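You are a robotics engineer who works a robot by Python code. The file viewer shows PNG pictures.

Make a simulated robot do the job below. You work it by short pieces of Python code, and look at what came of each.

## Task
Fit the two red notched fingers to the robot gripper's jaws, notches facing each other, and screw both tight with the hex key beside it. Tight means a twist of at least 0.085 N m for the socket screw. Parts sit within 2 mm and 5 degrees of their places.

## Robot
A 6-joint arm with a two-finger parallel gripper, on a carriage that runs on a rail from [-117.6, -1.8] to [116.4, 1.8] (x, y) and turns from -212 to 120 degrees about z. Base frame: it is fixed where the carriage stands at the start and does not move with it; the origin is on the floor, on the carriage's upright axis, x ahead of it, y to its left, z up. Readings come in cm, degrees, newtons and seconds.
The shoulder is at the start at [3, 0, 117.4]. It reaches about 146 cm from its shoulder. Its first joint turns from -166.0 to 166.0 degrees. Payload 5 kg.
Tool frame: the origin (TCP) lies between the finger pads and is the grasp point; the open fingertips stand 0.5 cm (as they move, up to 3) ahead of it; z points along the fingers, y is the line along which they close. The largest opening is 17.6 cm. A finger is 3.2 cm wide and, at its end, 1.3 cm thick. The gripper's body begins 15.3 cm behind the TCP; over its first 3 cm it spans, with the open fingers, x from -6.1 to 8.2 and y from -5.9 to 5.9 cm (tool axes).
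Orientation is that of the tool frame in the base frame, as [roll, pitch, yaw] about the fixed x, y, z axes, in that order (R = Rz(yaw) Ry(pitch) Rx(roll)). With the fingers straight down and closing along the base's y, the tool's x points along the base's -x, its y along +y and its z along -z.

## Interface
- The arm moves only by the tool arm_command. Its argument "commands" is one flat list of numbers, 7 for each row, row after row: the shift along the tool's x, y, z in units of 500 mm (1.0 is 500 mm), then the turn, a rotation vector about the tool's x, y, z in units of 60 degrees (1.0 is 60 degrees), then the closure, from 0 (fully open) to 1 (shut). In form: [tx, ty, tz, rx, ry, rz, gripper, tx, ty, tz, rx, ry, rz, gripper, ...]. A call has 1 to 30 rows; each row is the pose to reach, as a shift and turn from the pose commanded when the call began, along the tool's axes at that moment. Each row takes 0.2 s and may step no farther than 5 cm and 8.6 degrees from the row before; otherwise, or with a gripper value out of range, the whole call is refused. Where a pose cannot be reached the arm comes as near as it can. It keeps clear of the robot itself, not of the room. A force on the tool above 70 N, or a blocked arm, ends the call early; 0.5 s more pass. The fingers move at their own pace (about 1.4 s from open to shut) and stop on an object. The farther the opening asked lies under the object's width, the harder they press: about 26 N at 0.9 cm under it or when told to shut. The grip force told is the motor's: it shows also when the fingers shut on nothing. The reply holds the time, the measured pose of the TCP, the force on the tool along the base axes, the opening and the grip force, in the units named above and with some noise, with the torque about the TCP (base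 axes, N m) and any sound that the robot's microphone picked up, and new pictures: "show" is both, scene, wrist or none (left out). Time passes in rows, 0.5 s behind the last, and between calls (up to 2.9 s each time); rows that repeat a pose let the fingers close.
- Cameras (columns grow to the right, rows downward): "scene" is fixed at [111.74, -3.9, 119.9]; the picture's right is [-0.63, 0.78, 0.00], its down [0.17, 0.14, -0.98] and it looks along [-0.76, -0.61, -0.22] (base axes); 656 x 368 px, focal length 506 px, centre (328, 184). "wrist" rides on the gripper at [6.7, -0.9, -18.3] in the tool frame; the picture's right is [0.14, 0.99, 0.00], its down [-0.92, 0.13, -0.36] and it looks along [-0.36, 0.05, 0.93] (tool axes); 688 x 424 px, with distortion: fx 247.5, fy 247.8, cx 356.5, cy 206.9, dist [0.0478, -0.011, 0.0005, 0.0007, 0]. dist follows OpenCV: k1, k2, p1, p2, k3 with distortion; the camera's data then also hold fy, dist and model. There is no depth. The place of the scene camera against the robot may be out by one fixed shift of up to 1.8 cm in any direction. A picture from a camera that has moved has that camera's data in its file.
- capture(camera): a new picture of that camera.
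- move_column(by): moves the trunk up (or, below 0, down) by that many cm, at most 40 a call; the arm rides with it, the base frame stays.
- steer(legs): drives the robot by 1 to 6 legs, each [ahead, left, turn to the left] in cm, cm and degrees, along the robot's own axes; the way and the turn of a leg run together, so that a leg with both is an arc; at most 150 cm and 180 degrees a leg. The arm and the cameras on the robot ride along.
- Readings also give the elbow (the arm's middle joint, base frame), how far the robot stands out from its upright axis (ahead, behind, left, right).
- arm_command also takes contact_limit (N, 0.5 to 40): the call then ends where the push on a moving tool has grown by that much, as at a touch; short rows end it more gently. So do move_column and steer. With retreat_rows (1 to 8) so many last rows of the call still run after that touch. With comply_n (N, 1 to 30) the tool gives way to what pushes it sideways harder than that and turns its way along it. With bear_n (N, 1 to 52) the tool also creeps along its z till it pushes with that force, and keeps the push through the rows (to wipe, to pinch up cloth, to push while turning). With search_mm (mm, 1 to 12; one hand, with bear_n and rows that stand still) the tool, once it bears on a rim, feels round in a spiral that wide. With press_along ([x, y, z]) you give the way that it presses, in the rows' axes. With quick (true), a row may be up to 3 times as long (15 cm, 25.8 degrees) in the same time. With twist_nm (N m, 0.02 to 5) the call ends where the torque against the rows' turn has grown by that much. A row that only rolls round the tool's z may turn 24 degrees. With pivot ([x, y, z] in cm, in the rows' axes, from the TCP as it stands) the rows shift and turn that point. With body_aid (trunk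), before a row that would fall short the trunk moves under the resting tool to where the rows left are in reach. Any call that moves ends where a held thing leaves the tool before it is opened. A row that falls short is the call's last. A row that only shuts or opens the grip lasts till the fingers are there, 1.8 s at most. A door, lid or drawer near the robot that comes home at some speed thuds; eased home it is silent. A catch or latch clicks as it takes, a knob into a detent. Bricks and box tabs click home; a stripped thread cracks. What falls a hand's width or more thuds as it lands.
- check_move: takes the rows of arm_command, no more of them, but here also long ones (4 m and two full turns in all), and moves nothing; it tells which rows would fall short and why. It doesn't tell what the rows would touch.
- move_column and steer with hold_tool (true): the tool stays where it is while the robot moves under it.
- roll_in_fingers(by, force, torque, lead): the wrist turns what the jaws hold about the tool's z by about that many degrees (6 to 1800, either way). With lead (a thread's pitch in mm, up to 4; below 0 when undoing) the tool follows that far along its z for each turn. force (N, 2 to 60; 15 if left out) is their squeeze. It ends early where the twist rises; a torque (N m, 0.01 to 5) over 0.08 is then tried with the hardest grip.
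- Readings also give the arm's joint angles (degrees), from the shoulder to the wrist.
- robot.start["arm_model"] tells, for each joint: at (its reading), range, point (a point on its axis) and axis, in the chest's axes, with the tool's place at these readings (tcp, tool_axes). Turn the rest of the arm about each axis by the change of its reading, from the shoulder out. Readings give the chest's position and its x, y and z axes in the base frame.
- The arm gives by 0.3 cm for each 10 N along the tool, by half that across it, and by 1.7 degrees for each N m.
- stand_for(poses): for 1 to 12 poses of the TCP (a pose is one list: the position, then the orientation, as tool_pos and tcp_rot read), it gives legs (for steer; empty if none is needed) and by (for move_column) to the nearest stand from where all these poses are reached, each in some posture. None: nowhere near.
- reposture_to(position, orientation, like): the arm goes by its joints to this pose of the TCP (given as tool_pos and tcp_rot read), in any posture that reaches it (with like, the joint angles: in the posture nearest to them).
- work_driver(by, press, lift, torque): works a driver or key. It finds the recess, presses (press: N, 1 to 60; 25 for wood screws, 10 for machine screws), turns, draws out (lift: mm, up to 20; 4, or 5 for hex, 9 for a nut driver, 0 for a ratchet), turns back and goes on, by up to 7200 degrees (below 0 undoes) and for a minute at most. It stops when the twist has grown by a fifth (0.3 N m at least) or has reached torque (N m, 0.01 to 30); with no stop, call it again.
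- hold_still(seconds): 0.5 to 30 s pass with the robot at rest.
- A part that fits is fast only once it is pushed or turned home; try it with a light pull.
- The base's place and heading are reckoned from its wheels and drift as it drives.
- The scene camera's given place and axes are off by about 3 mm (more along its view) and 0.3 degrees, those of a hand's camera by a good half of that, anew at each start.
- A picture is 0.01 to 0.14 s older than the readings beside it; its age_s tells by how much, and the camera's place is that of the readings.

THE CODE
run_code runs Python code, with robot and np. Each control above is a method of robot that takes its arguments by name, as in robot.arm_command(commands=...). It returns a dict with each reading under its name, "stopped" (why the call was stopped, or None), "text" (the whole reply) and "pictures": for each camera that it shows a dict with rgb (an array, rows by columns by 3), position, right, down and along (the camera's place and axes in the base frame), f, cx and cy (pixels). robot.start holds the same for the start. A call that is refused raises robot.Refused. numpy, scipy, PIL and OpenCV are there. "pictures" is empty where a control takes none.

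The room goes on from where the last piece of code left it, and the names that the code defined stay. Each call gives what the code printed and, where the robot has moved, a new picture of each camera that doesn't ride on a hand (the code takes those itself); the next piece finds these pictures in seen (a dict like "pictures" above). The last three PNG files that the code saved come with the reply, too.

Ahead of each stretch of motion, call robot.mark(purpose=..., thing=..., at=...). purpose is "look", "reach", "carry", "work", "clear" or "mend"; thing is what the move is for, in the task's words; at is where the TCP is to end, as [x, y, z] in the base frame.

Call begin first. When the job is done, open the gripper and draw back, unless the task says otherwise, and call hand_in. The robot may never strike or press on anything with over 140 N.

Request:
begin()

```text
The code runs in /workdir/runs/start0.
time_s: 0.0
tool_pos: [48.19, -33.74, 118.68]
tcp_rot: [-179.9, 0.1, -180.0]
contact_force: [0.5, 0.3, 0.5]
ft_torque: [0.0, 0.0, 0.0]
finger_gap: 17.59
grasp_force: 0.0
joint angles: [36.7, 12.4, 0.0, 119.3, 0.0, 48.3, -36.7]
elbow: [17.69, -10.96, 179.86]
trunk travel left (down, up): [-14.1, 20.9]
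robot x, y, heading: [0.11, -0.17, -0.0]
stands out: [139.6, 140.8, 33.9, 45.7]
chest position: [-0.01, -0.02, 117.45]
chest axes: [[1.0, 0.0, 0.0], [0.0, 1.0, 0.0], [0.0, 0.0, 1.0]]
at 0 s; pictures: scene
```

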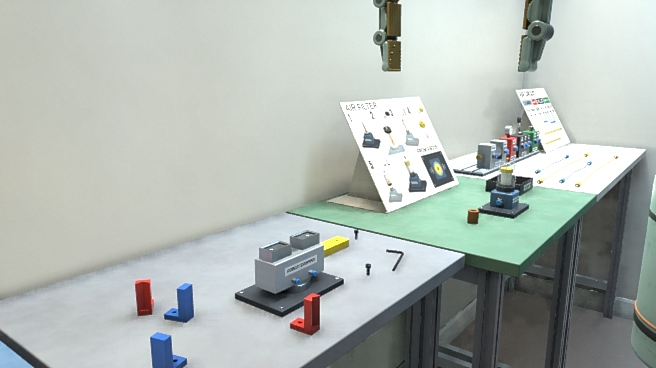

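```python
import json, cv2
from PIL import Image
s=robot.start
for k,v in s.items():
    if k!='pictures': print(k, ':', v)
for k,v in s['pictures'].items():
    print(k,{a:(b if a!='rgb' else b.shape) for a,b in v.items()})
print([m for m in dir(robot) if not m.startswith('_')])
r=robot.capture(camera='wrist')
w=r['pictures']['wrist']
print({a:(b if a!='rgb' else b.shape) for a,b in w.items()})
Image.fromarray(w['rgb']).resize((1376,848),Image.LANCZOS).save('w0.png')
sc=s['pictures']['scene']
Image.fromarray(sc['rgb'][200:368,110:450]).resize((340*4,168*4),Image.LANCZOS).save('s0.png')
```

```text
stopped : None
text : time_s: 0.0
tool_pos: [48.19, -33.74, 118.68]
tcp_rot: [-179.9, 0.1, -180.0]
contact_force: [0.5, 0.3, 0.5]
ft_torque: [0.0, 0.0, 0.0]
finger_gap: 17.59
grasp_force: 0.0
joint angles: [36.7, 12.4, 0.0, 119.3, 0.0, 48.3, -36.7]
elbow: [17.69, -10.96, 179.86]
trunk travel left (down, up): [-14.1, 20.9]
robot x, y, heading: [0.11, -0.17, -0.0]
stands out: [139.6, 140.8, 33.9, 45.7]
chest position: [-0.01, -0.02, 117.45]
chest axes: [[1.0, 0.0, 0.0], [0.0, 1.0, 0.0], [0.0, 0.0, 1.0]]
time_s : 0.0
tool_pos : [48.19, -33.74, 118.68]
tcp_rot : [-179.9, 0.1, -180.0]
contact_force : [0.5, 0.3, 0.5]
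ft_torque : [0.0, 0.0, 0.0]
finger_gap : 17.59
grasp_force : 0.0
joint angles : [36.7, 12.4, 0.0, 119.3, 0.0, 48.3, -36.7]
elbow : [17.69, -10.96, 179.86]
trunk travel left (down, up) : [-14.1, 20.9]
robot x, y, heading : [0.11, -0.17, -0.0]
stands out : [139.6, 140.8, 33.9, 45.7]
chest position : [-0.01, -0.02, 117.45]
chest axes : [[1.0, 0.0, 0.0], [0.0, 1.0, 0.0], [0.0, 0.0, 1.0]]
arm_model : {'at': [36.7, 12.35, 0.0, 119.33, 0.0, 48.31, -36.71], 'range': [[-164.0, 164.0], [-84.0, 118.0], [0.0, 0.0], [2.0, 147.0], [-164.0, 164.0], [-115.0, 115.0], [-172.0, 172.0]], 'point': [[3.0, 0.0, -17.8], [3.0, 0.0, 0.0], [6.34, -2.49, 19.04], [17.67, -10.93, 62.49], [29.08, -19.44, 55.84], [48.23, -33.72, 34.57], [48.23, -33.72, 27.57]], 'axis': [[0.0, 0.0, -1.0], [0.5977, 0.8017, 0.0], [0.0, 0.0, 0.0], [0.5977, 0.8017, 0.0], [0.5988, -0.4464, -0.665], [0.5976, 0.8018, 0.0], [0.0001, -0.0001, -1.0]], 'slides': [False, False, False, False, False, False, False], 'tcp': [48.23, -33.72, 1.27], 'tool_axes': [[-1.0, -0.0001, -0.0001], [-0.0001, 1.0, -0.0001], [0.0001, -0.0001, -1.0]]}
scene {'position': array([111.74,  -3.9 , 119.9 ]), 'right': array([-0.6281,  0.7781,  0.    ]), 'down': array([ 0.1688,  0.1363, -0.9762]), 'along': array([-0.7596, -0.6132, -0.2169]), 'f': 505.5, 'cx': 328.0, 'cy': 184.0, 'age_s': 0.094, 'rgb': (368, 656, 3)}
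wrist {'position': array([ 41.6 , -34.5 , 136.89]), 'right': array([-1.389e-01,  9.903e-01, -3.000e-04]), 'down': array([0.9232, 0.1295, 0.3616]), 'along': array([ 0.3582,  0.0499, -0.9323]), 'f': 247.5, 'cx': 356.5, 'cy': 206.9, 'fy': 247.8, 'dist': array([ 0.0478, -0.011 ,  0.0005,  0.0007,  0.    ]), 'model': 'radial', 'age_s': 0.044, 'rgb': (424, 688, 3)}
['Refused', 'start']
{'position': array([ 41.6 , -34.5 , 136.89]), 'right': array([-1.389e-01,  9.903e-01, -3.000e-04]), 'down': array([0.9232, 0.1295, 0.3616]), 'along': array([ 0.3582,  0.0499, -0.9323]), 'f': 247.5, 'cx': 356.5, 'cy': 206.9, 'fy': 247.8, 'dist': array([ 0.0478, -0.011 ,  0.0005,  0.0007,  0.    ]), 'model': 'radial', 'age_s': 0.044, 'rgb': (424, 688, 3)}
at 0 s; pictures: w0.png, s0.png
```

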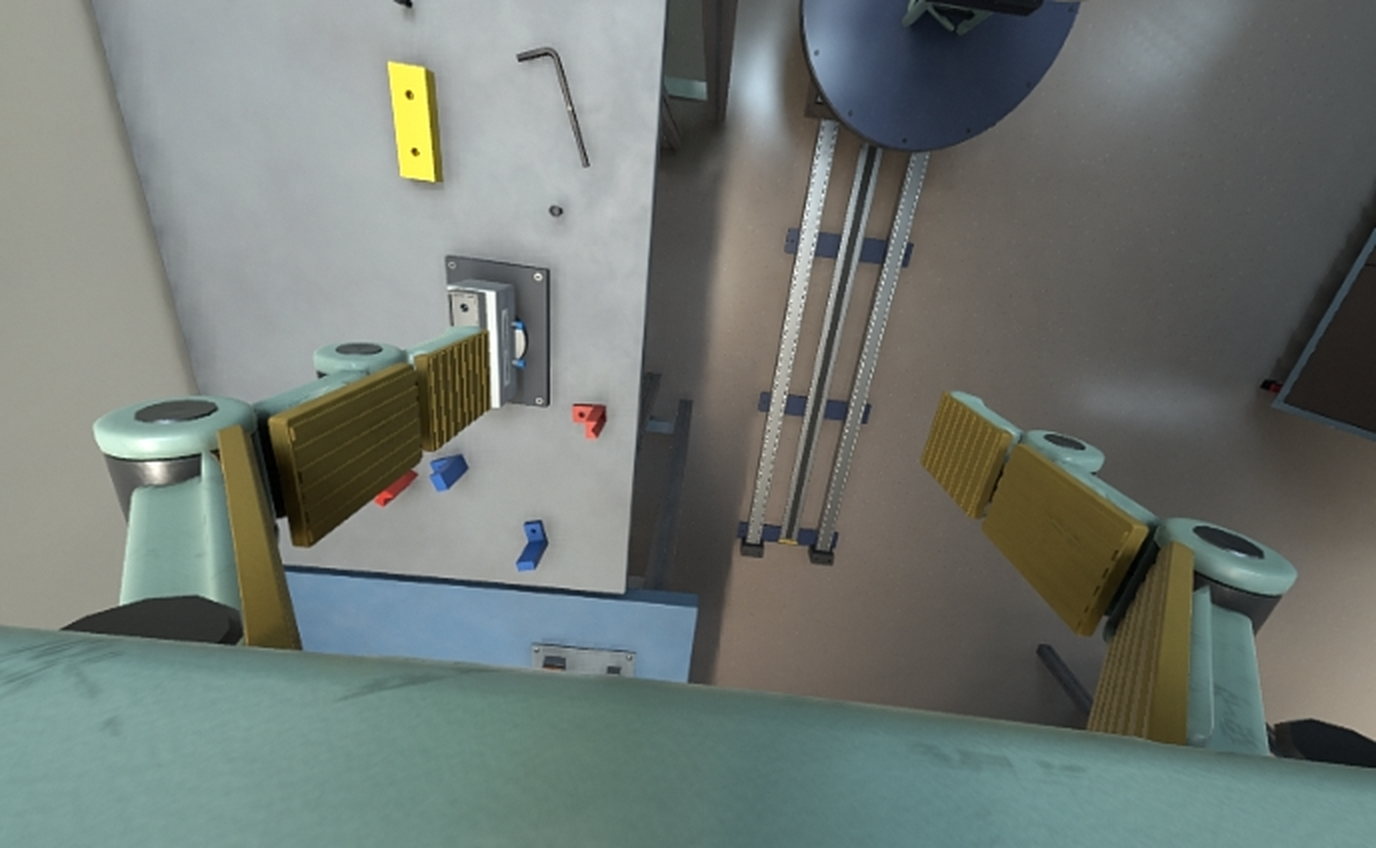

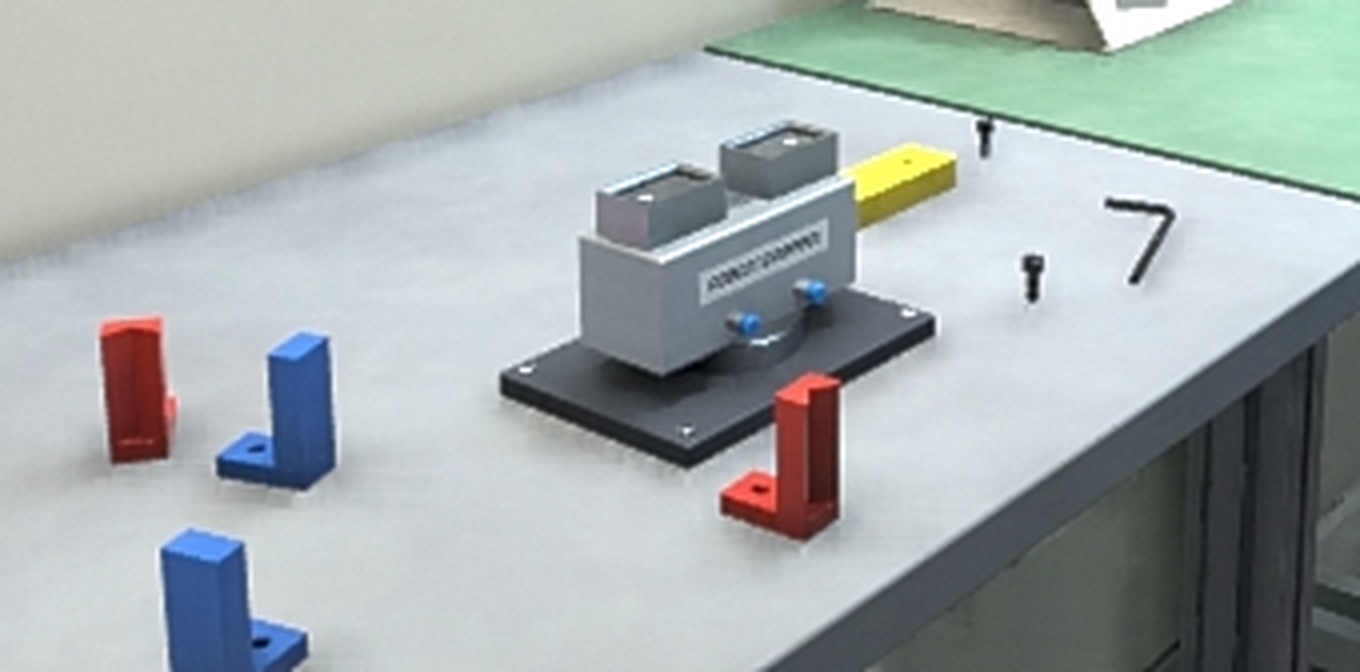

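```python
from scipy.spatial.transform import Rotation as Rot
from scipy.optimize import least_squares
def cap(cam,n=6):
    ps=[robot.capture(camera=cam)['pictures'][cam] for i in range(n)]
    p=dict(ps[-1]); p['rgb']=np.mean([q['rgb'].astype(np.float32) for q in ps],0)
    for k in ['position','right','down','along']:
        p[k]=np.mean([q[k] for q in ps],0)
    return p
def Kd(p):
    K=np.array([[p['f'],0,p['cx']],[0,p.get('fy',p['f']),p['cy']],[0,0,1.]])
    d=np.array(p.get('dist',np.zeros(5)),float)
    return K,d
def Rc(p):
    M=np.array([p['right'],p['down'],p['along']]).T
    U,S,Vt=np.linalg.svd(M); return U@Vt
def ray(p,uv):
    K,d=Kd(p)
    x=cv2.undistortPointsIter(np.array([[uv]],float),K,d,None,None,(3,50,1e-9))[0,0]
    v=Rc(p)@np.array([x[0],x[1],1]); return np.array(p['position'],float),v/np.linalg.norm(v)
def onz(p,uv,z):
    o,v=ray(p,uv); return o+v*(z-o[2])/v[2]
def proj(p,P):
    K,d=Kd(p); P=np.atleast_2d(np.array(P,float))
    X=(P-p['position'])@Rc(p)
    return cv2.projectPoints(X,np.zeros(3),np.zeros(3),K,d)[0][:,0]
def tri(obs):
    A=np.zeros((3,3));b=np.zeros(3)
    for p,uv in obs:
        o,v=ray(p,uv);M=np.eye(3)-np.outer(v,v);A+=M;b+=M@o
    X=np.linalg.solve(A,b)
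    return X,[np.round(proj(p,X)[0]-uv,1) for p,uv in obs]
def crop(p,box,sc,name,grid=10,gam=1.0,pts=None,lines=None):
    x0,y0,x1,y1=box
    im=p['rgb'] if isinstance(p,dict) else p
    im=np.clip(im[y0:y1,x0:x1].astype(np.float32),0,255)
    im=255*(im/255)**gam
    im=np.clip(cv2.resize(im,None,fx=sc,fy=sc,interpolation=cv2.INTER_CUBIC),0,255).astype(np.uint8).copy()
    T=lambda u,v:(int(round((u-x0+.5)*sc-.5)),int(round((v-y0+.5)*sc-.5)))
    if grid:
        for x in range((x0//grid+1)*grid,x1,grid):
            X=T(x,0)[0]; cv2.line(im,(X,0),(X,8),(255,0,255),1); cv2.putText(im,str(x),(X-12,20),0,.38,(255,0,255),1)
            for y in range((y0//grid+1)*grid,y1,grid):
                cv2.circle(im,T(x,y),1,(255,0,255),-1)
        for y in range((y0//grid+1)*grid,y1,grid):
            Y=T(0,y)[1]; cv2.line(im,(0,Y),(8,Y),(255,0,255),1); cv2.putText(im,str(y),(10,Y+4),0,.38,(255,0,255),1)
    if pts is not None:
        for u,v in pts: cv2.drawMarker(im,T(u,v),(0,255,0),cv2.MARKER_CROSS,9,1)
    if lines is not None:
        for a,b in lines: cv2.line(im,T(*a),T(*b),(0,255,0),1,cv2.LINE_AA)
    if name: Image.fromarray(im).save(name)
    return im
S0=cap('scene',12); W0=cap('wrist',12)
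crop(S0,(230,215,420,340),7,'a.png')
crop(W0,(170,0,330,130),8,'b.png')
crop(W0,(170,120,330,300),6,'c.png')
print(robot.capture(camera='scene')['text'])
```

```text
taken
at 0 s; pictures: a.png, b.png, c.png
```

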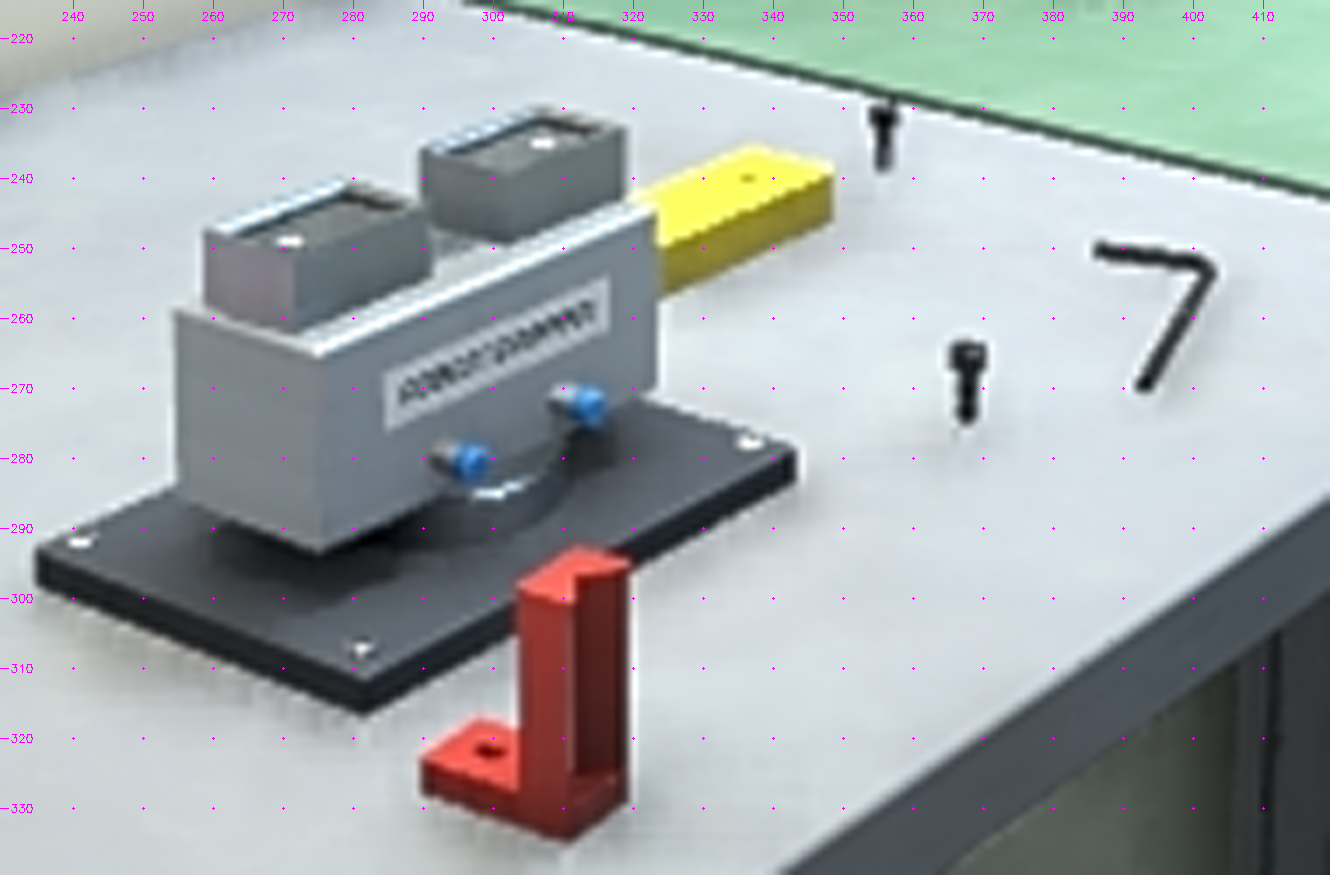

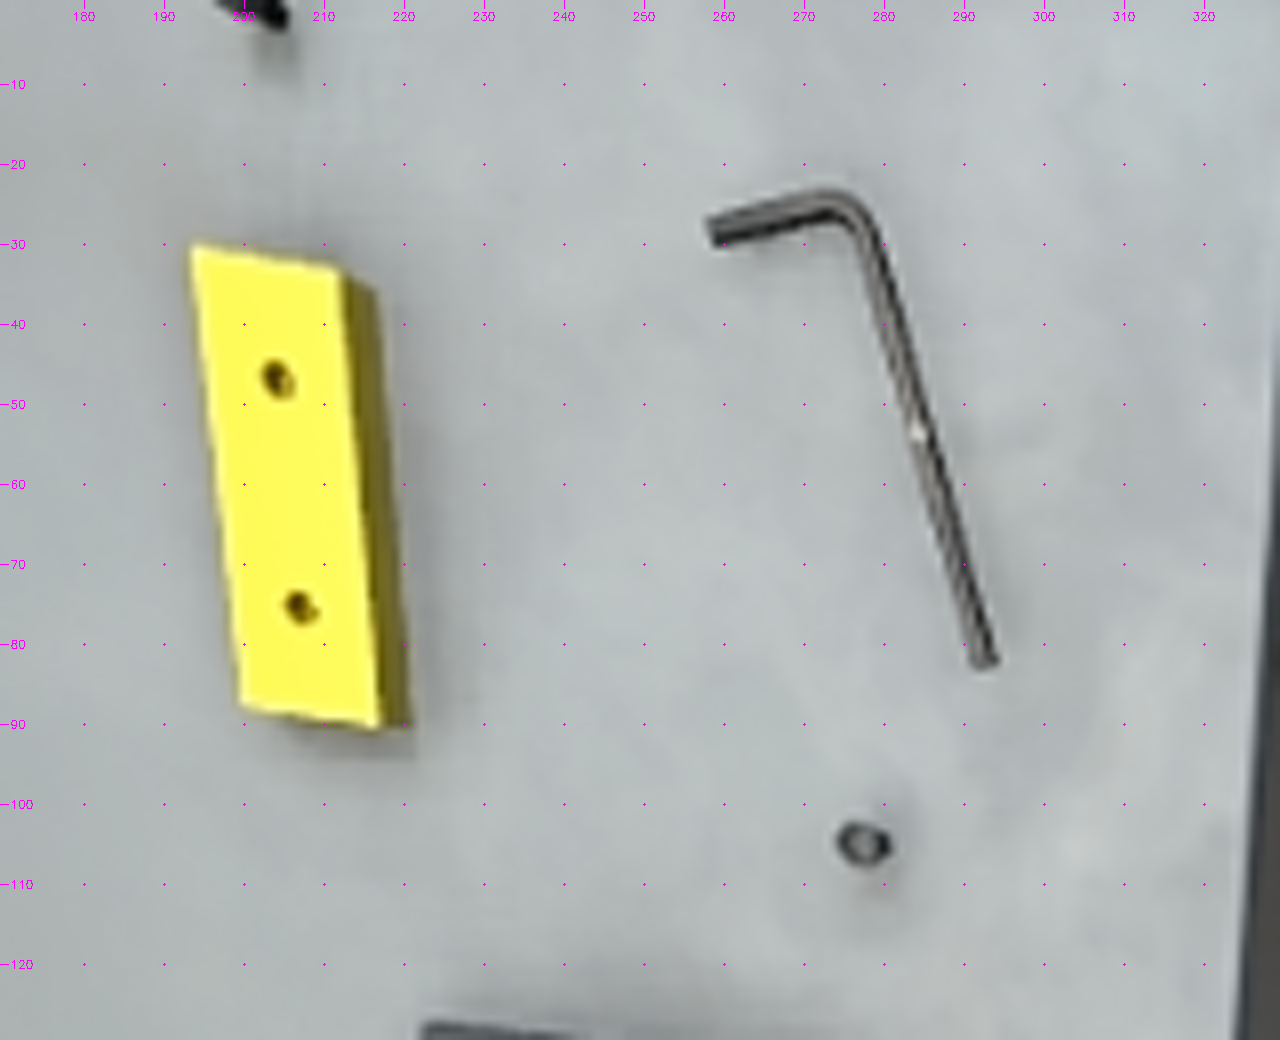

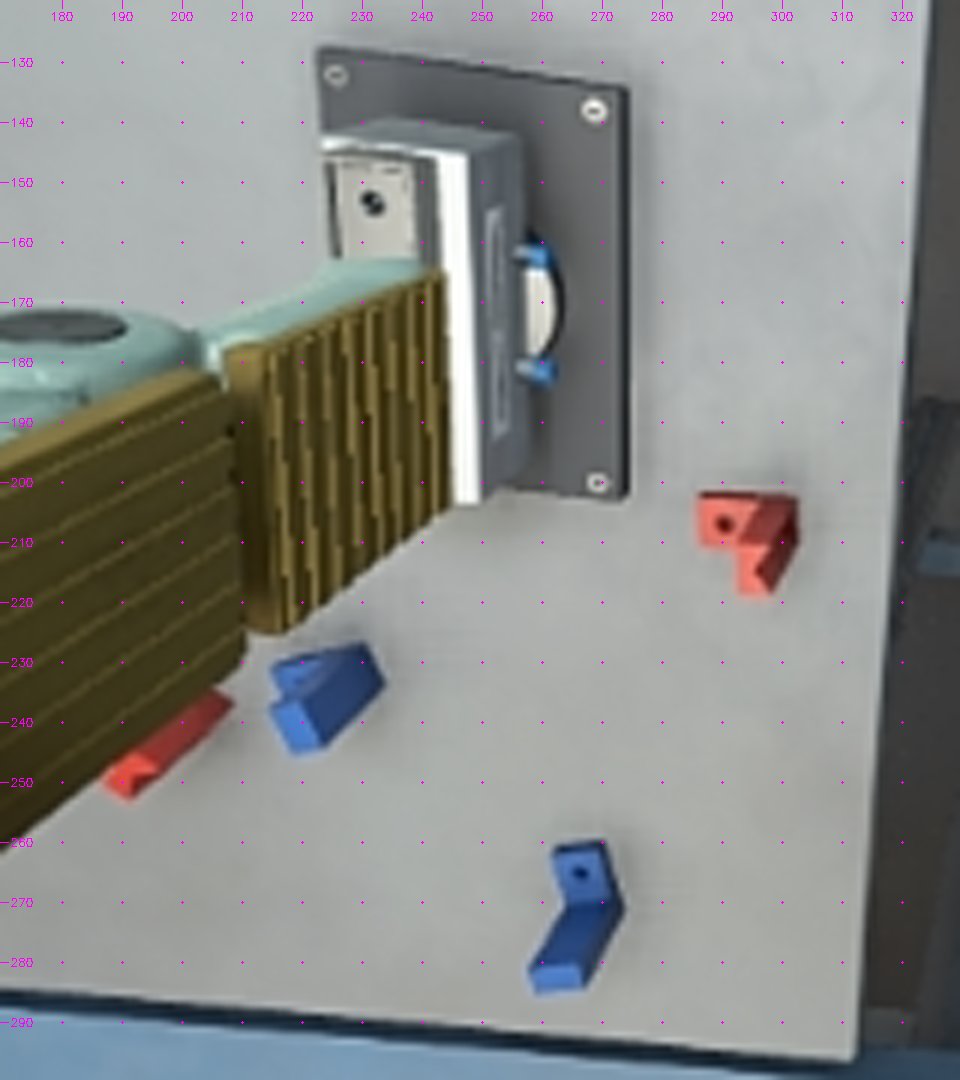

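```python
np.set_printoptions(precision=3,suppress=True,linewidth=160)
pairs={'plate_scr_far':((336.7,277.7),(268.7,138)),'plate_scr_near':((281.3,307.2),(269.3,200)),
'key_short':((386,250),(258.3,28.5)),'key_long':((392.8,270),(292.7,82.5)),'key_bend':((402.5,252.5),(276,25.5)),
'screwA_head':((367.8,264),(277.2,105)),'screwB_tip':((355.7,238.7),(204.5,2.5)),'yel_hole':((336.5,240),(204.2,46.8)),
'jawL_hole':((307,235),(231.7,153.4)),'redA_hole':((299.6,321.7),(290.4,206.9)),'blueport1':((314,272.7),(260,162.3)),'blueport2':((297.5,280.5),(260.5,181.7)),
'redA_notch':((312,296.7),(295.5,214.7)),'yel_c':((348.5,239.3),(212,33.2))}
for k,(a,b) in pairs.items():
    print(k,*tri([(S0,a),(W0,b)]))
crop(S0,(120,265,230,368),9,'a.png')
crop(S0,(340,0,600,100),5,'b.png',grid=20)
```

```text
plate_scr_far [ 49.42  -51.532  86.293] [array([3.8, 1.6]), array([-3.3,  1.3])]
plate_scr_near [ 62.661 -51.424  86.013] [array([4.5, 2.3]), array([-3.2,  1.6])]
key_short [ 31.632 -53.33   85.808] [array([2.8, 0.8]), array([-3.2,  1. ])]
key_long [ 38.866 -47.315  85.514] [array([3. , 0.8]), array([-2.8,  1. ])]
key_bend [ 30.715 -50.279  85.788] [array([2.4, 0.6]), array([-2.6,  0.9])]
screwA_head [ 43.121 -49.662  87.293] [array([3.6, 1.2]), array([-3.4,  1.2])]
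screwB_tip [ 29.419 -62.127  85.583] [array([2.9, 1.1]), array([-4. ,  1.1])]
yel_hole [ 35.908 -62.108  86.97 ] [array([3.3, 1.5]), array([-4.2,  1.3])]
jawL_hole [ 51.997 -55.614  93.388] [array([4.4, 2.4]), array([-4.7,  2.1])]
redA_hole [ 63.743 -46.878  85.698] [array([4.7, 2.2]), array([-3. ,  1.5])]
blueport1 [ 54.023 -52.528  88.351] [array([4.1, 1.9]), array([-3.5,  1.5])]
blueport2 [ 57.992 -52.457  88.347] [array([4.2, 2.1]), array([-3.4,  1.6])]
redA_notch [ 63.508 -44.777  89.982] [array([4.8, 2.2]), array([-3.2,  1.6])]
yel_c [ 33.739 -60.72   86.855] [array([3.4, 1.4]), array([-4.3,  1.3])]
at 0 s; pictures: a.png, b.png
```

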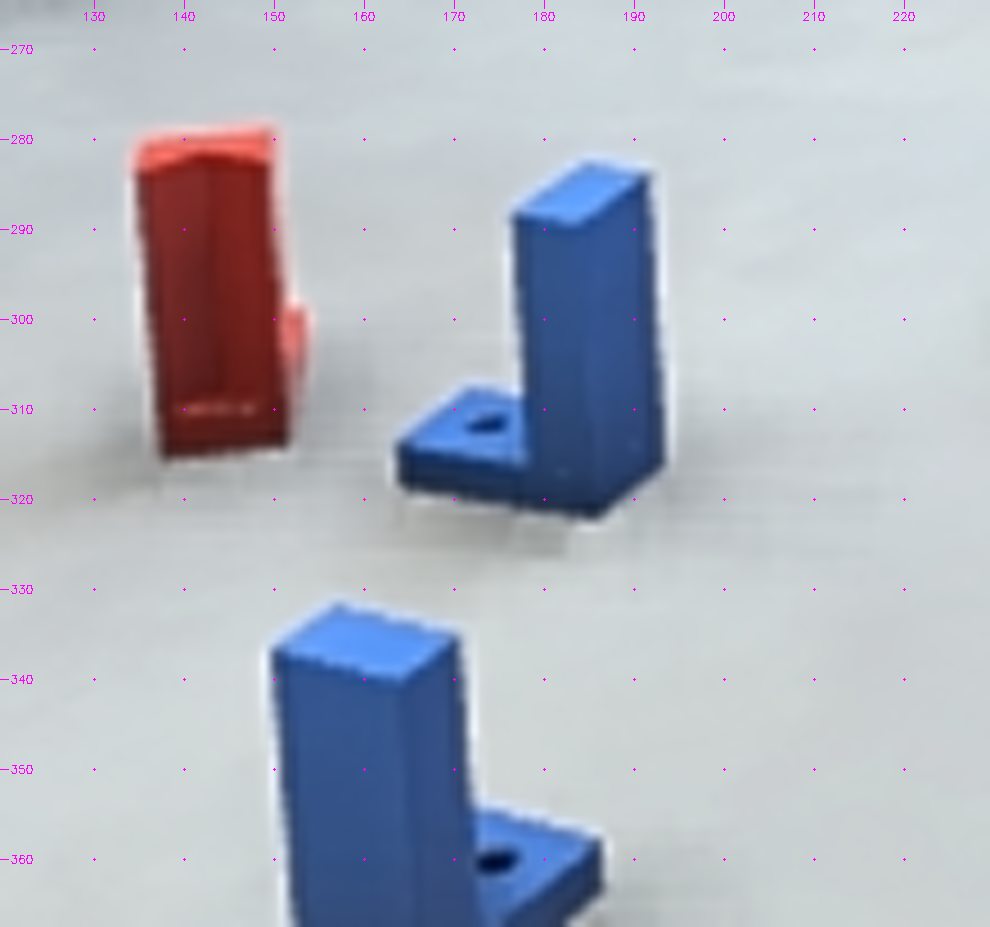

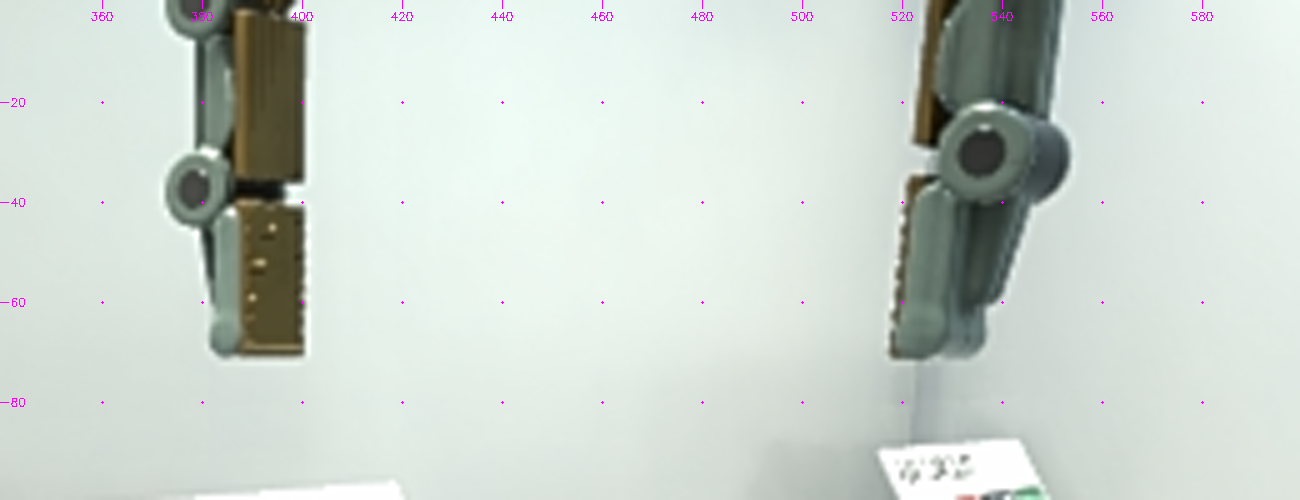

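```python
tips=[((48.19+1.6,-42.54,118.18),(388.5,70.5)),((48.19-1.6,-42.54,118.18),(400.5,70.7)),((48.19+1.6,-24.94,118.18),(517.7,71))]
for P,uv in tips: print(proj(S0,P),uv)
for sx in (1.6,-1.6):
  for sy in (-8.8,8.8):
    print(sx,sy,proj(W0,(48.19+sx,-33.74+sy,118.18)))
def adj(p,dx,dr):
    q=dict(p); R=Rot.from_rotvec(np.radians(dr)).as_matrix()
    q['position']=p['position']+dx
    for k in ['right','down','along']: q[k]=R@p[k]
    return q
def res(x):
    S=adj(S0,x[:3],x[3:6]); W=adj(W0,x[6:9],x[9:12]); r=[]
    for P,uv in tips: r+=list((proj(S,P)[0]-uv)/1.0)
    for k,(a,b) in pairs.items():
        X,_=tri([(S,a),(W,b)]); r+=list((proj(S,X)[0]-a)/.4)+list((proj(W,X)[0]-b)/.4)
    r+=list(x[:3]/1.0)+list(x[3:6]/.25)+list(x[6:9]/.15)+list(x[9:12]/.15)
    return np.array(r)
o=least_squares(res,np.zeros(12)); print(o.x,o.cost)
S1=adj(S0,o.x[:3],o.x[3:6]); W1=adj(W0,o.x[6:9],o.x[9:12])
for k,(a,b) in pairs.items():
    print(k,*tri([(S1,a),(W1,b)]))
for P,uv in tips: print(proj(S1,P),uv)
print('redB notch',tri([(S1,(142.5,281.5)),(W1,(191.5,248.8))]))
crop(W0,(120,150,260,290),7,'a.png')
crop(W0,(450,180,590,320),7,'b.png')
```

```text
[[390.876  84.194]] (388.5, 70.5)
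[[402.612  83.78 ]] (400.5, 70.7)
[[516.869  86.436]] (517.7, 71)
1.6 -8.8 [[242.877 203.841]]
1.6 8.8 [[456.296 231.29 ]]
-1.6 -8.8 [[241.716 164.382]]
-1.6 8.8 [[467.873 195.236]]
[-1.081 -0.288 -1.677  0.234 -0.038 -0.043  0.076 -0.14   0.054 -0.113 -0.058 -0.018] 6.206079147629785
plate_scr_far [ 49.404 -51.595  85.02 ] [array([0.1, 0. ]), array([-0.1,  0. ])]
plate_scr_near [ 62.743 -51.327  85.01 ] [array([-0.1, -0.1]), array([ 0.1, -0. ])]
key_short [ 31.186 -53.656  84.17 ] [array([0., 0.]), array([-0.,  0.])]
key_long [ 38.678 -47.457  84.026] [array([0.1, 0. ]), array([-0.1,  0. ])]
key_bend [ 30.263 -50.569  84.131] [array([-0.2, -0.1]), array([ 0.2, -0.1])]
screwA_head [ 43.008 -49.792  85.877] [array([0.3, 0.1]), array([-0.3,  0.1])]
screwB_tip [ 28.859 -62.61   83.93 ] [array([-0.1, -0. ]), array([ 0.2, -0. ])]
yel_hole [ 35.529 -62.49   85.448] [array([-0.1, -0. ]), array([ 0.1, -0. ])]
jawL_hole [ 51.975 -55.717  92.137] [array([0.2, 0.1]), array([-0.2,  0.1])]
redA_hole [ 63.88  -46.743  84.727] [array([0., 0.]), array([-0.,  0.])]
blueport1 [ 54.055 -52.549  87.16 ] [array([-0.1, -0.1]), array([ 0.1, -0. ])]
blueport2 [ 58.054 -52.427  87.236] [array([-0.2, -0.1]), array([ 0.1, -0.1])]
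redA_notch [ 63.699 -44.636  88.965] [array([0.1, 0. ]), array([-0.1,  0. ])]
yel_c [ 33.306 -61.125  85.278] [array([0.2, 0.1]), array([-0.2,  0.1])]
[[388.457  70.529]] (388.5, 70.5)
[[400.488  70.553]] (400.5, 70.7)
[[516.985  70.954]] (517.7, 71)
redB notch (array([ 74.995, -66.637,  88.856]), [array([0.1, 0.1]), array([-0.1,  0. ])])
at 0 s; pictures: a.png, b.png
```

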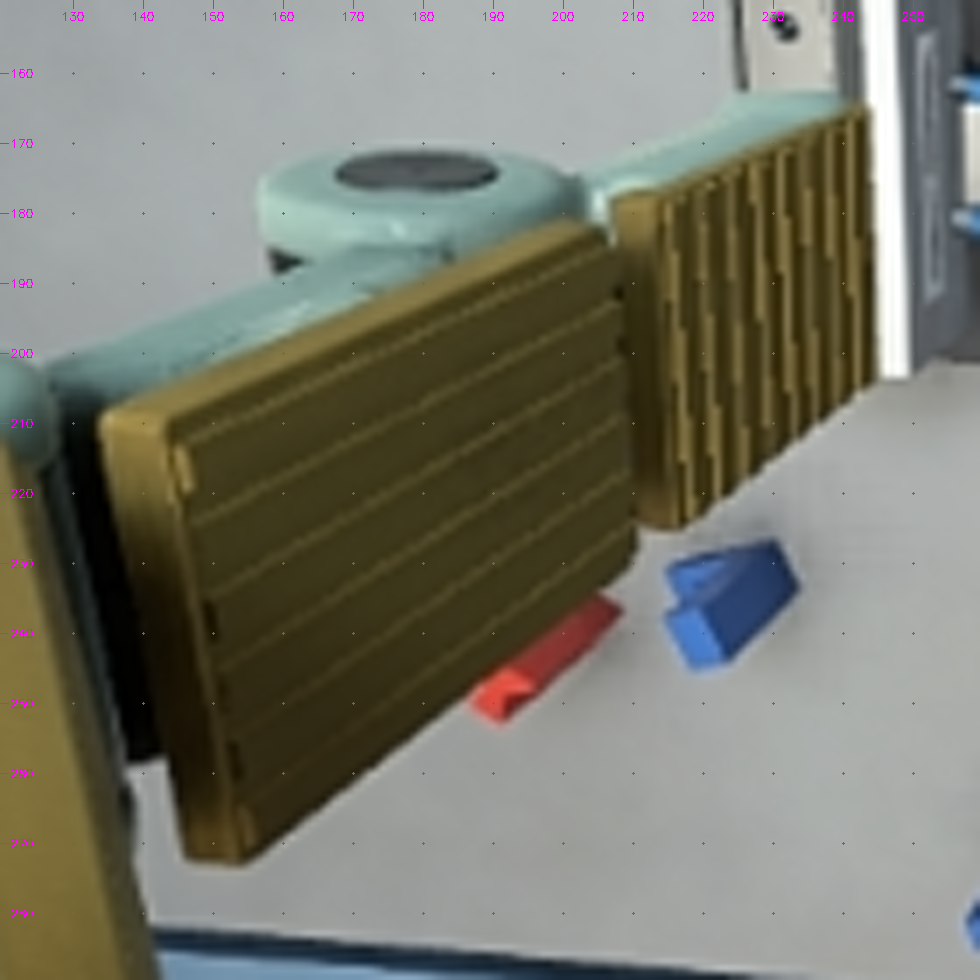

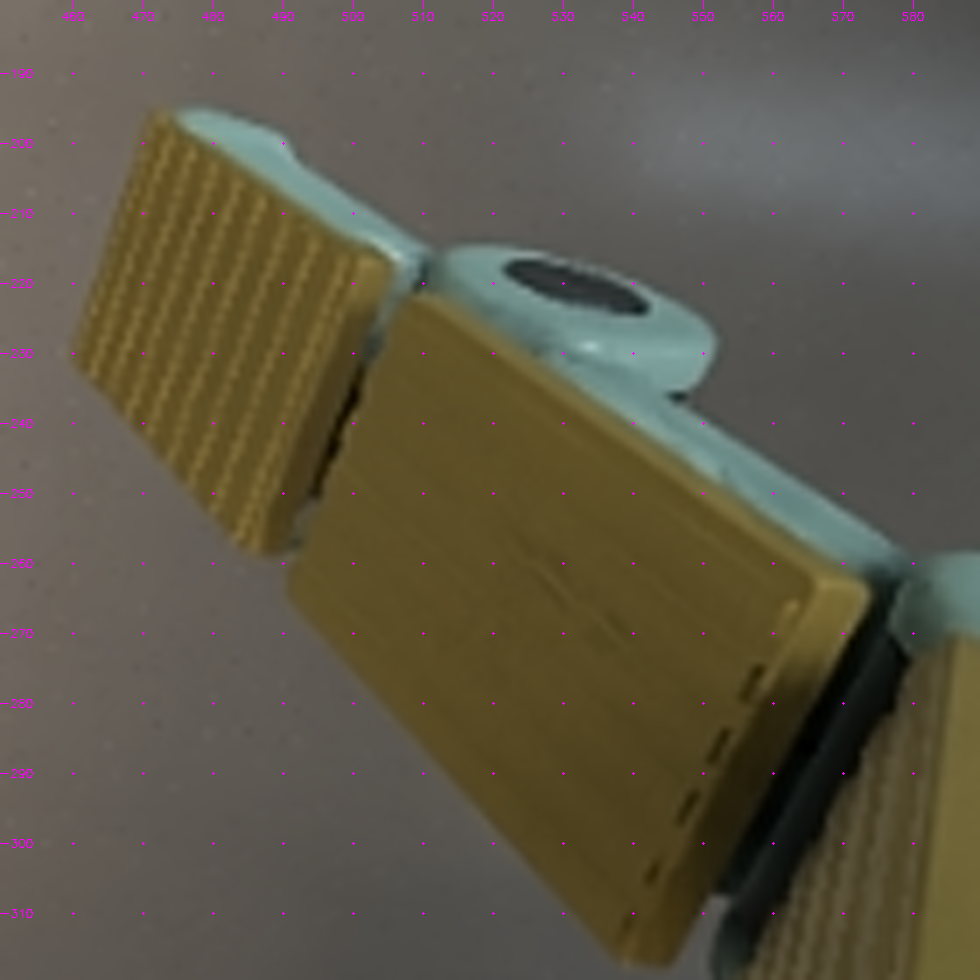

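```python
for i in range(3):
    r=robot.capture(camera='wrist'); p=r['pictures']['wrist']; print(list(r.keys()),p['position'],p['along']*1000)
print('blue1',tri([(S1,(184,286)),(W1,(219.5,240.5))]))
print('blue2',tri([(S1,(160.3,336)),(W1,(262.5,282.7))]))
for nm,uv,z in [('B bot L',(137.5,315.5),83.95),('B bot R',(151.5,314),83.95),('B top fl',(135,283.5),88.9),('B top fr',(149.5,283),88.9),('B foot far',(153.5,298.7),84.7),
  ('A bot near',(310.5,334.7),83.95),('A bot right',(319.3,328.7),83.95),('A bot left',(289.7,327.7),83.95),('jawR hole',(271,249),92.14),('screwB head',(355.8,230.3),85.9)]:
    print(nm,onz(S1,uv,z))
for uv in [(324,130),(312,296),(332,5)]: print('edge',onz(W1,uv,83.95))
from scipy.spatial.transform import Slerp
from scipy.interpolate import PchipInterpolator
def Rdown(h,tilt=0):
    # tool x has heading h (deg), z down; tilt: turn about the tool's y
    h=np.radians(h); x=np.array([np.cos(h),np.sin(h),0]); z=np.array([0,0,-1.])
    return np.array([x,np.cross(z,x),z]).T@Rot.from_rotvec([0,np.radians(tilt),0]).as_matrix()
def eul(R): return Rot.from_matrix(R).as_euler('xyz',degrees=True)
def Rof(e): return Rot.from_euler('xyz',e,degrees=True).as_matrix()
G=lambda gap: float(np.clip(1-gap/17.6,0,1))
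class St: pass
st=St(); st.p=np.array([48.22,-33.74,118.72]); st.R=Rdown(180); st.g=0.0; st.last=robot.start
def row(p,R,g):
    return list(st.R.T@(np.array(p)-st.p)/50)+list(np.degrees(Rot.from_matrix(st.R.T@R).as_rotvec())/60)+[float(np.clip(g,0,1))]
def plan(wps,v=3.5,w=7.5,nmin=3):
    P=np.array([st.p]+[np.array(a[0],float) for a in wps]); Rs=Rot.from_matrix([st.R]+[a[1] for a in wps]); gs=np.array([st.g]+[a[2] for a in wps])
    d=[max(np.linalg.norm(P[i+1]-P[i])/v,np.degrees((Rs[i].inv()*Rs[i+1]).magnitude())/w,abs(gs[i+1]-gs[i])*7,.05) for i in range(len(wps))]
    T=np.r_[0,np.cumsum(d)]; fp=PchipInterpolator(T,P); fr=Slerp(T,Rs)
    n=max(nmin,int(np.ceil(T[-1]+2)))
    while True:
        sp=np.minimum(1,np.minimum(np.arange(n)+1,n-np.arange(n))/3.); t=np.minimum(np.cumsum(sp)/sp.sum()*T[-1],T[-1])
        pp=np.vstack([st.p,fp(t)]); rr=fr(np.r_[0,t])
        if np.linalg.norm(np.diff(pp,axis=0),axis=1).max()<4.9 and np.degrees((rr[:-1].inv()*rr[1:]).magnitude()).max()<8.5: break
        n+=1
    return [(pp[i+1],rr[i+1].as_matrix(),float(np.interp(t[i],T,gs))) for i in range(n)]
def brief(r):
    print({k:r[k] for k in ['stopped','time_s','tool_pos','tcp_rot','contact_force','ft_torque','finger_gap','grasp_force','joint angles'] if k in r})
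    ex=[k for k in r if k not in robot.start and k!='pictures']
    for k in ex: print('  ',k,':',r[k])
def run(poses,**kw):
    for i in range(0,len(poses),30):
        ch=poses[i:i+30]
        r=robot.arm_command(commands=[float(x) for a in ch for x in row(*a)],**kw); st.last=r
        st.p,st.R,st.g=np.array(ch[-1][0],float),ch[-1][1],ch[-1][2]
        if r['stopped'] or any(k in kw for k in ('bear_n','comply_n')):
            st.p=np.array(r['tool_pos']); 
            if r['stopped']: print(r['text']); break
    brief(r); return r
def chk(poses):
    idx=np.unique(np.linspace(0,len(poses)-1,min(30,len(poses))).round().astype(int))
    print(robot.check_move(commands=[float(x) for i in idx for x in row(*poses[i])])['text'])
pl=plan([((64,-54,99.5),Rdown(200),G(4.5))]); print(len(pl)); chk(pl)
```

```text
['stopped', 'text', 'taken', 'pictures'] [ 41.6  -34.5  136.89] [ 358.2   49.9 -932.3]
['stopped', 'text', 'taken', 'pictures'] [ 41.6  -34.5  136.89] [ 358.2   49.9 -932.3]
['stopped', 'text', 'taken', 'pictures'] [ 41.6  -34.5  136.89] [ 358.2   49.9 -932.3]
blue1 (array([ 72.199, -60.683,  88.832]), [array([0.6, 0.4]), array([-0.4,  0.3])])
blue2 (array([ 82.103, -51.349,  88.895]), [array([0.3, 0.2]), array([-0.1,  0.1])])
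B bot L [ 76.057 -66.9    83.95 ]
B bot R [ 74.54  -65.759  83.95 ]
B top fl [ 76.087 -66.767  88.9  ]
B top fr [ 74.706 -65.346  88.9  ]
B foot far [ 72.394 -68.522  84.7  ]
A bot near [ 64.525 -44.235  83.95 ]
A bot right [ 62.563 -44.351  83.95 ]
A bot left [ 64.9   -47.654  83.95 ]
jawR hole [ 60.305 -55.61   92.14 ]
screwB head [ 29.217 -62.332  85.9  ]
edge [ 46.355 -40.819  83.95 ]
edge [ 88.784 -40.089  83.95 ]
edge [ 25.985 -41.218  83.95 ]
12
every row is in reach
at 0 s; pictures: scene
```

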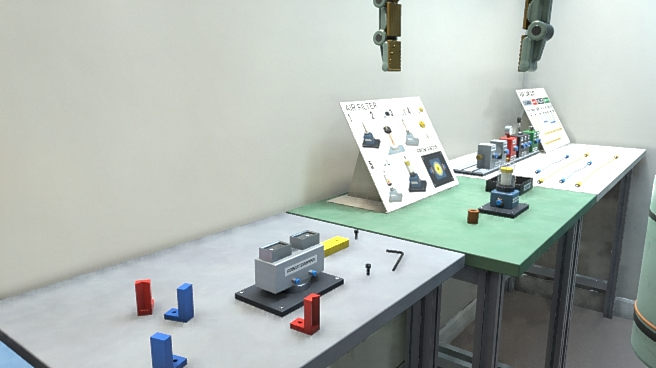

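```python
robot.mark(purpose='reach',thing='red notched finger (far one)',at=[74.9,-66.7,89.5])
r=run(plan([((64,-54,99.5),Rdown(205),G(4.0))]))
views=[dict(W=W0,S=S0,p=np.array([48.22,-33.74,118.72]),r=robot.start)]
def snap(n=8):
    v=dict(W=cap('wrist',n),S=cap('scene',n),p=st.p.copy(),R=st.R.copy(),r=st.last); views.append(v); print('view',len(views)-1); return v
v=snap()
print(st.R.T@(v['W']['position']-st.p), st.R.T@Rc(v['W']))
crop(v['W'],(0,0,688,424),2,'a.png',grid=50)
crop(v['S'],(150,60,450,340),4,'b.png',grid=20)
```

```text
{'stopped': None, 'time_s': 2.9, 'tool_pos': [63.97, -53.94, 99.43], 'tcp_rot': [179.7, -0.1, -155.3], 'contact_force': [-0.3, -0.5, 0.2], 'ft_torque': [-0.05, -0.02, 0.03], 'finger_gap': 3.99, 'grasp_force': 0.1, 'joint angles': [41.5, 40.8, 0.0, 95.5, 0.0, 44.0, -66.2]}
   joints allow a turn about the tool's z of : [240.0, -100.0]
view 1
[  6.64   -0.776 -18.03 ] [[ 0.132 -0.924 -0.358]
 [ 0.991  0.122  0.052]
 [-0.004 -0.362  0.932]]
at 3 s; pictures: scene, a.png, b.png
```

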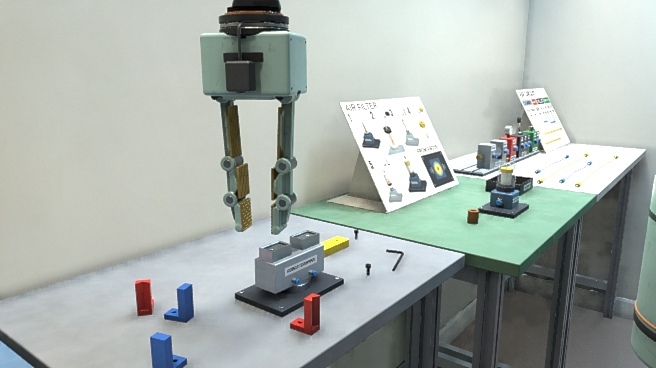

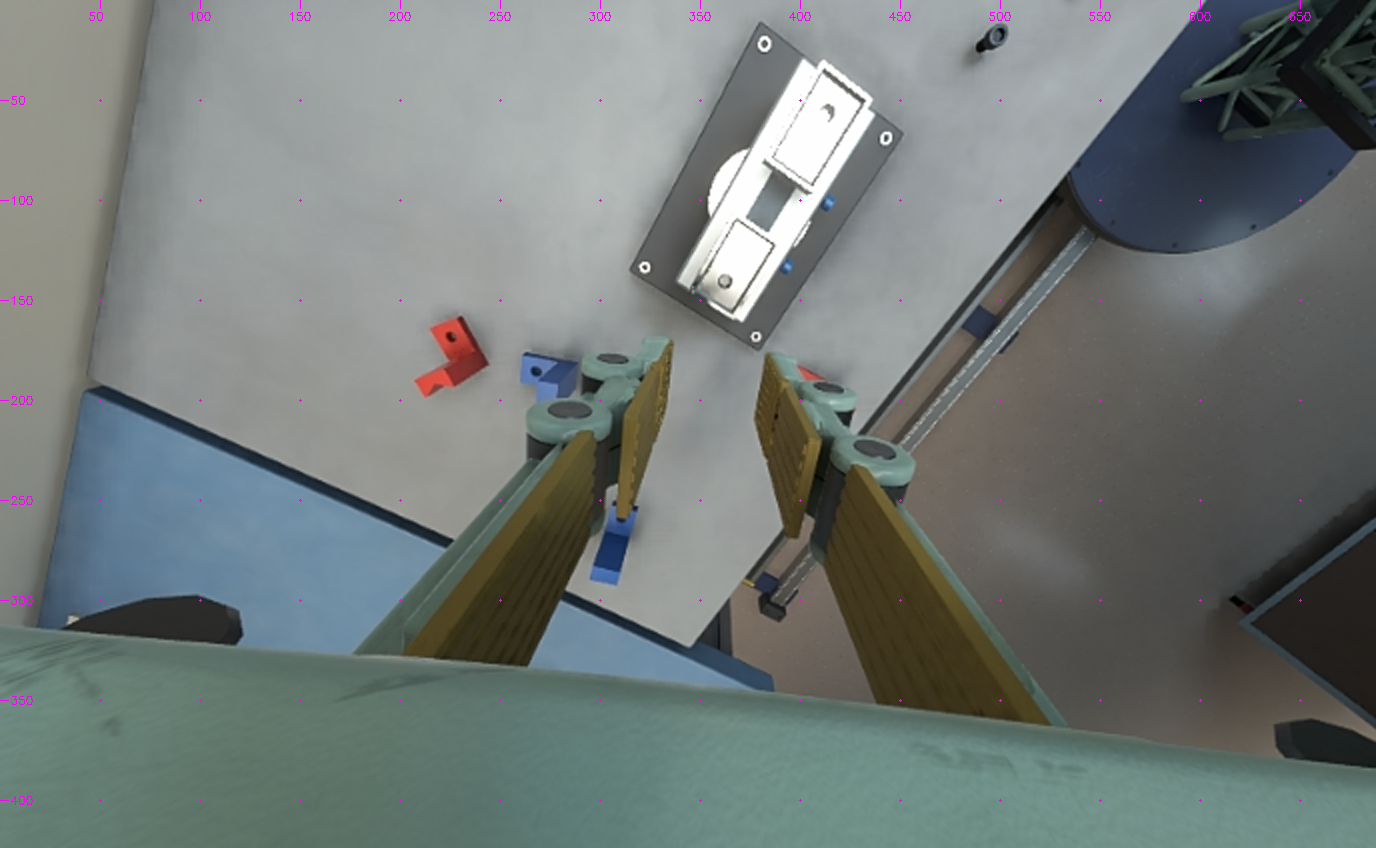

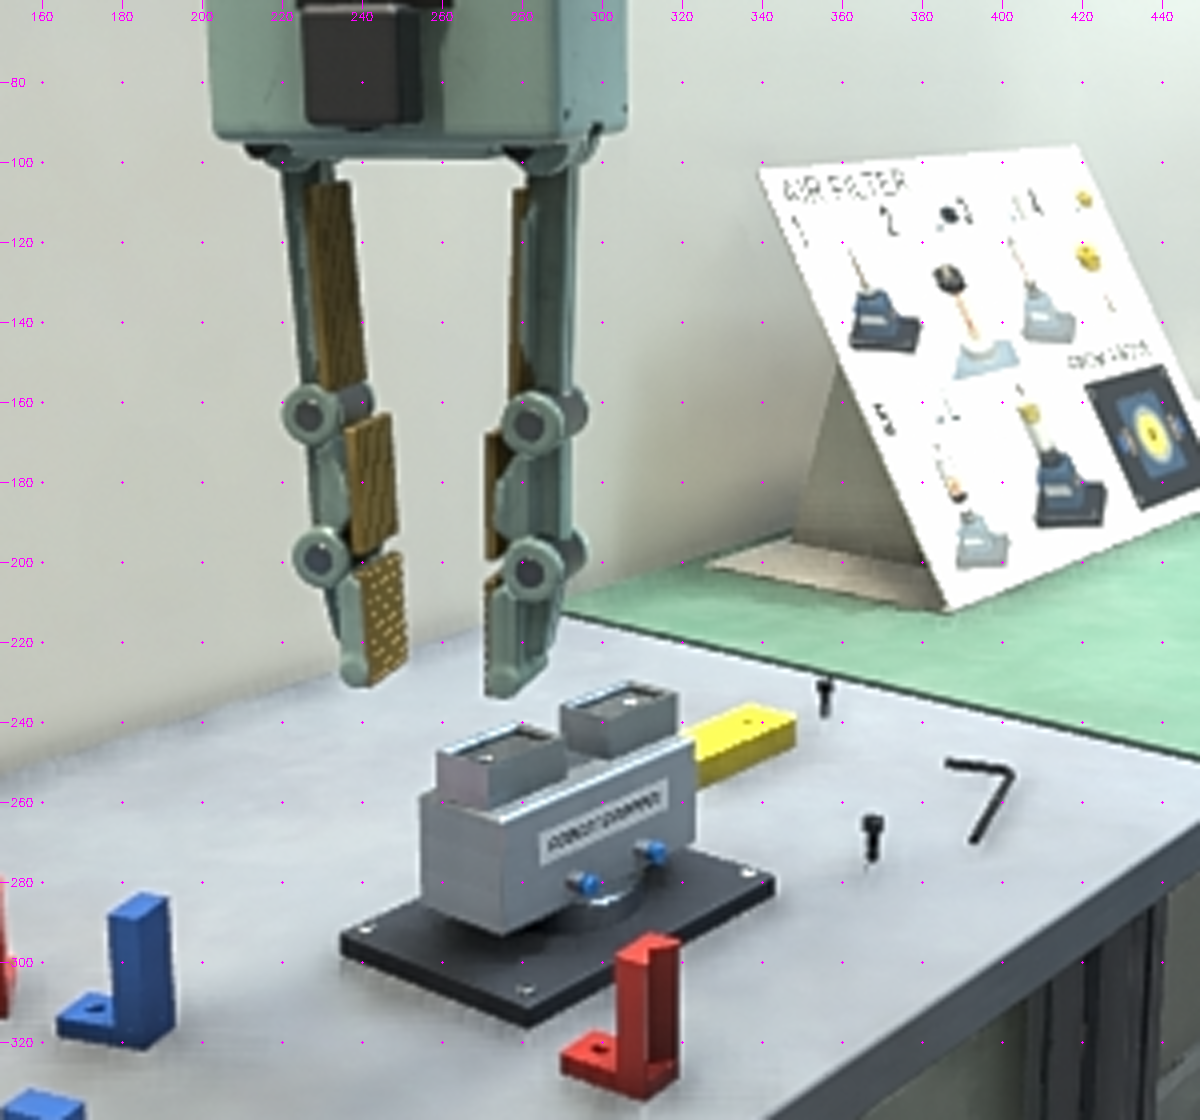

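```python
W=views[1]['W']
crop(W,(305,0,465,180),6,'a.png',gam=1.3)
crop(W,(195,145,295,215),12,'b.png')
crop(W,(300,155,430,235),10,'c.png')
```

```text
at 3 s; pictures: a.png, b.png, c.png
```

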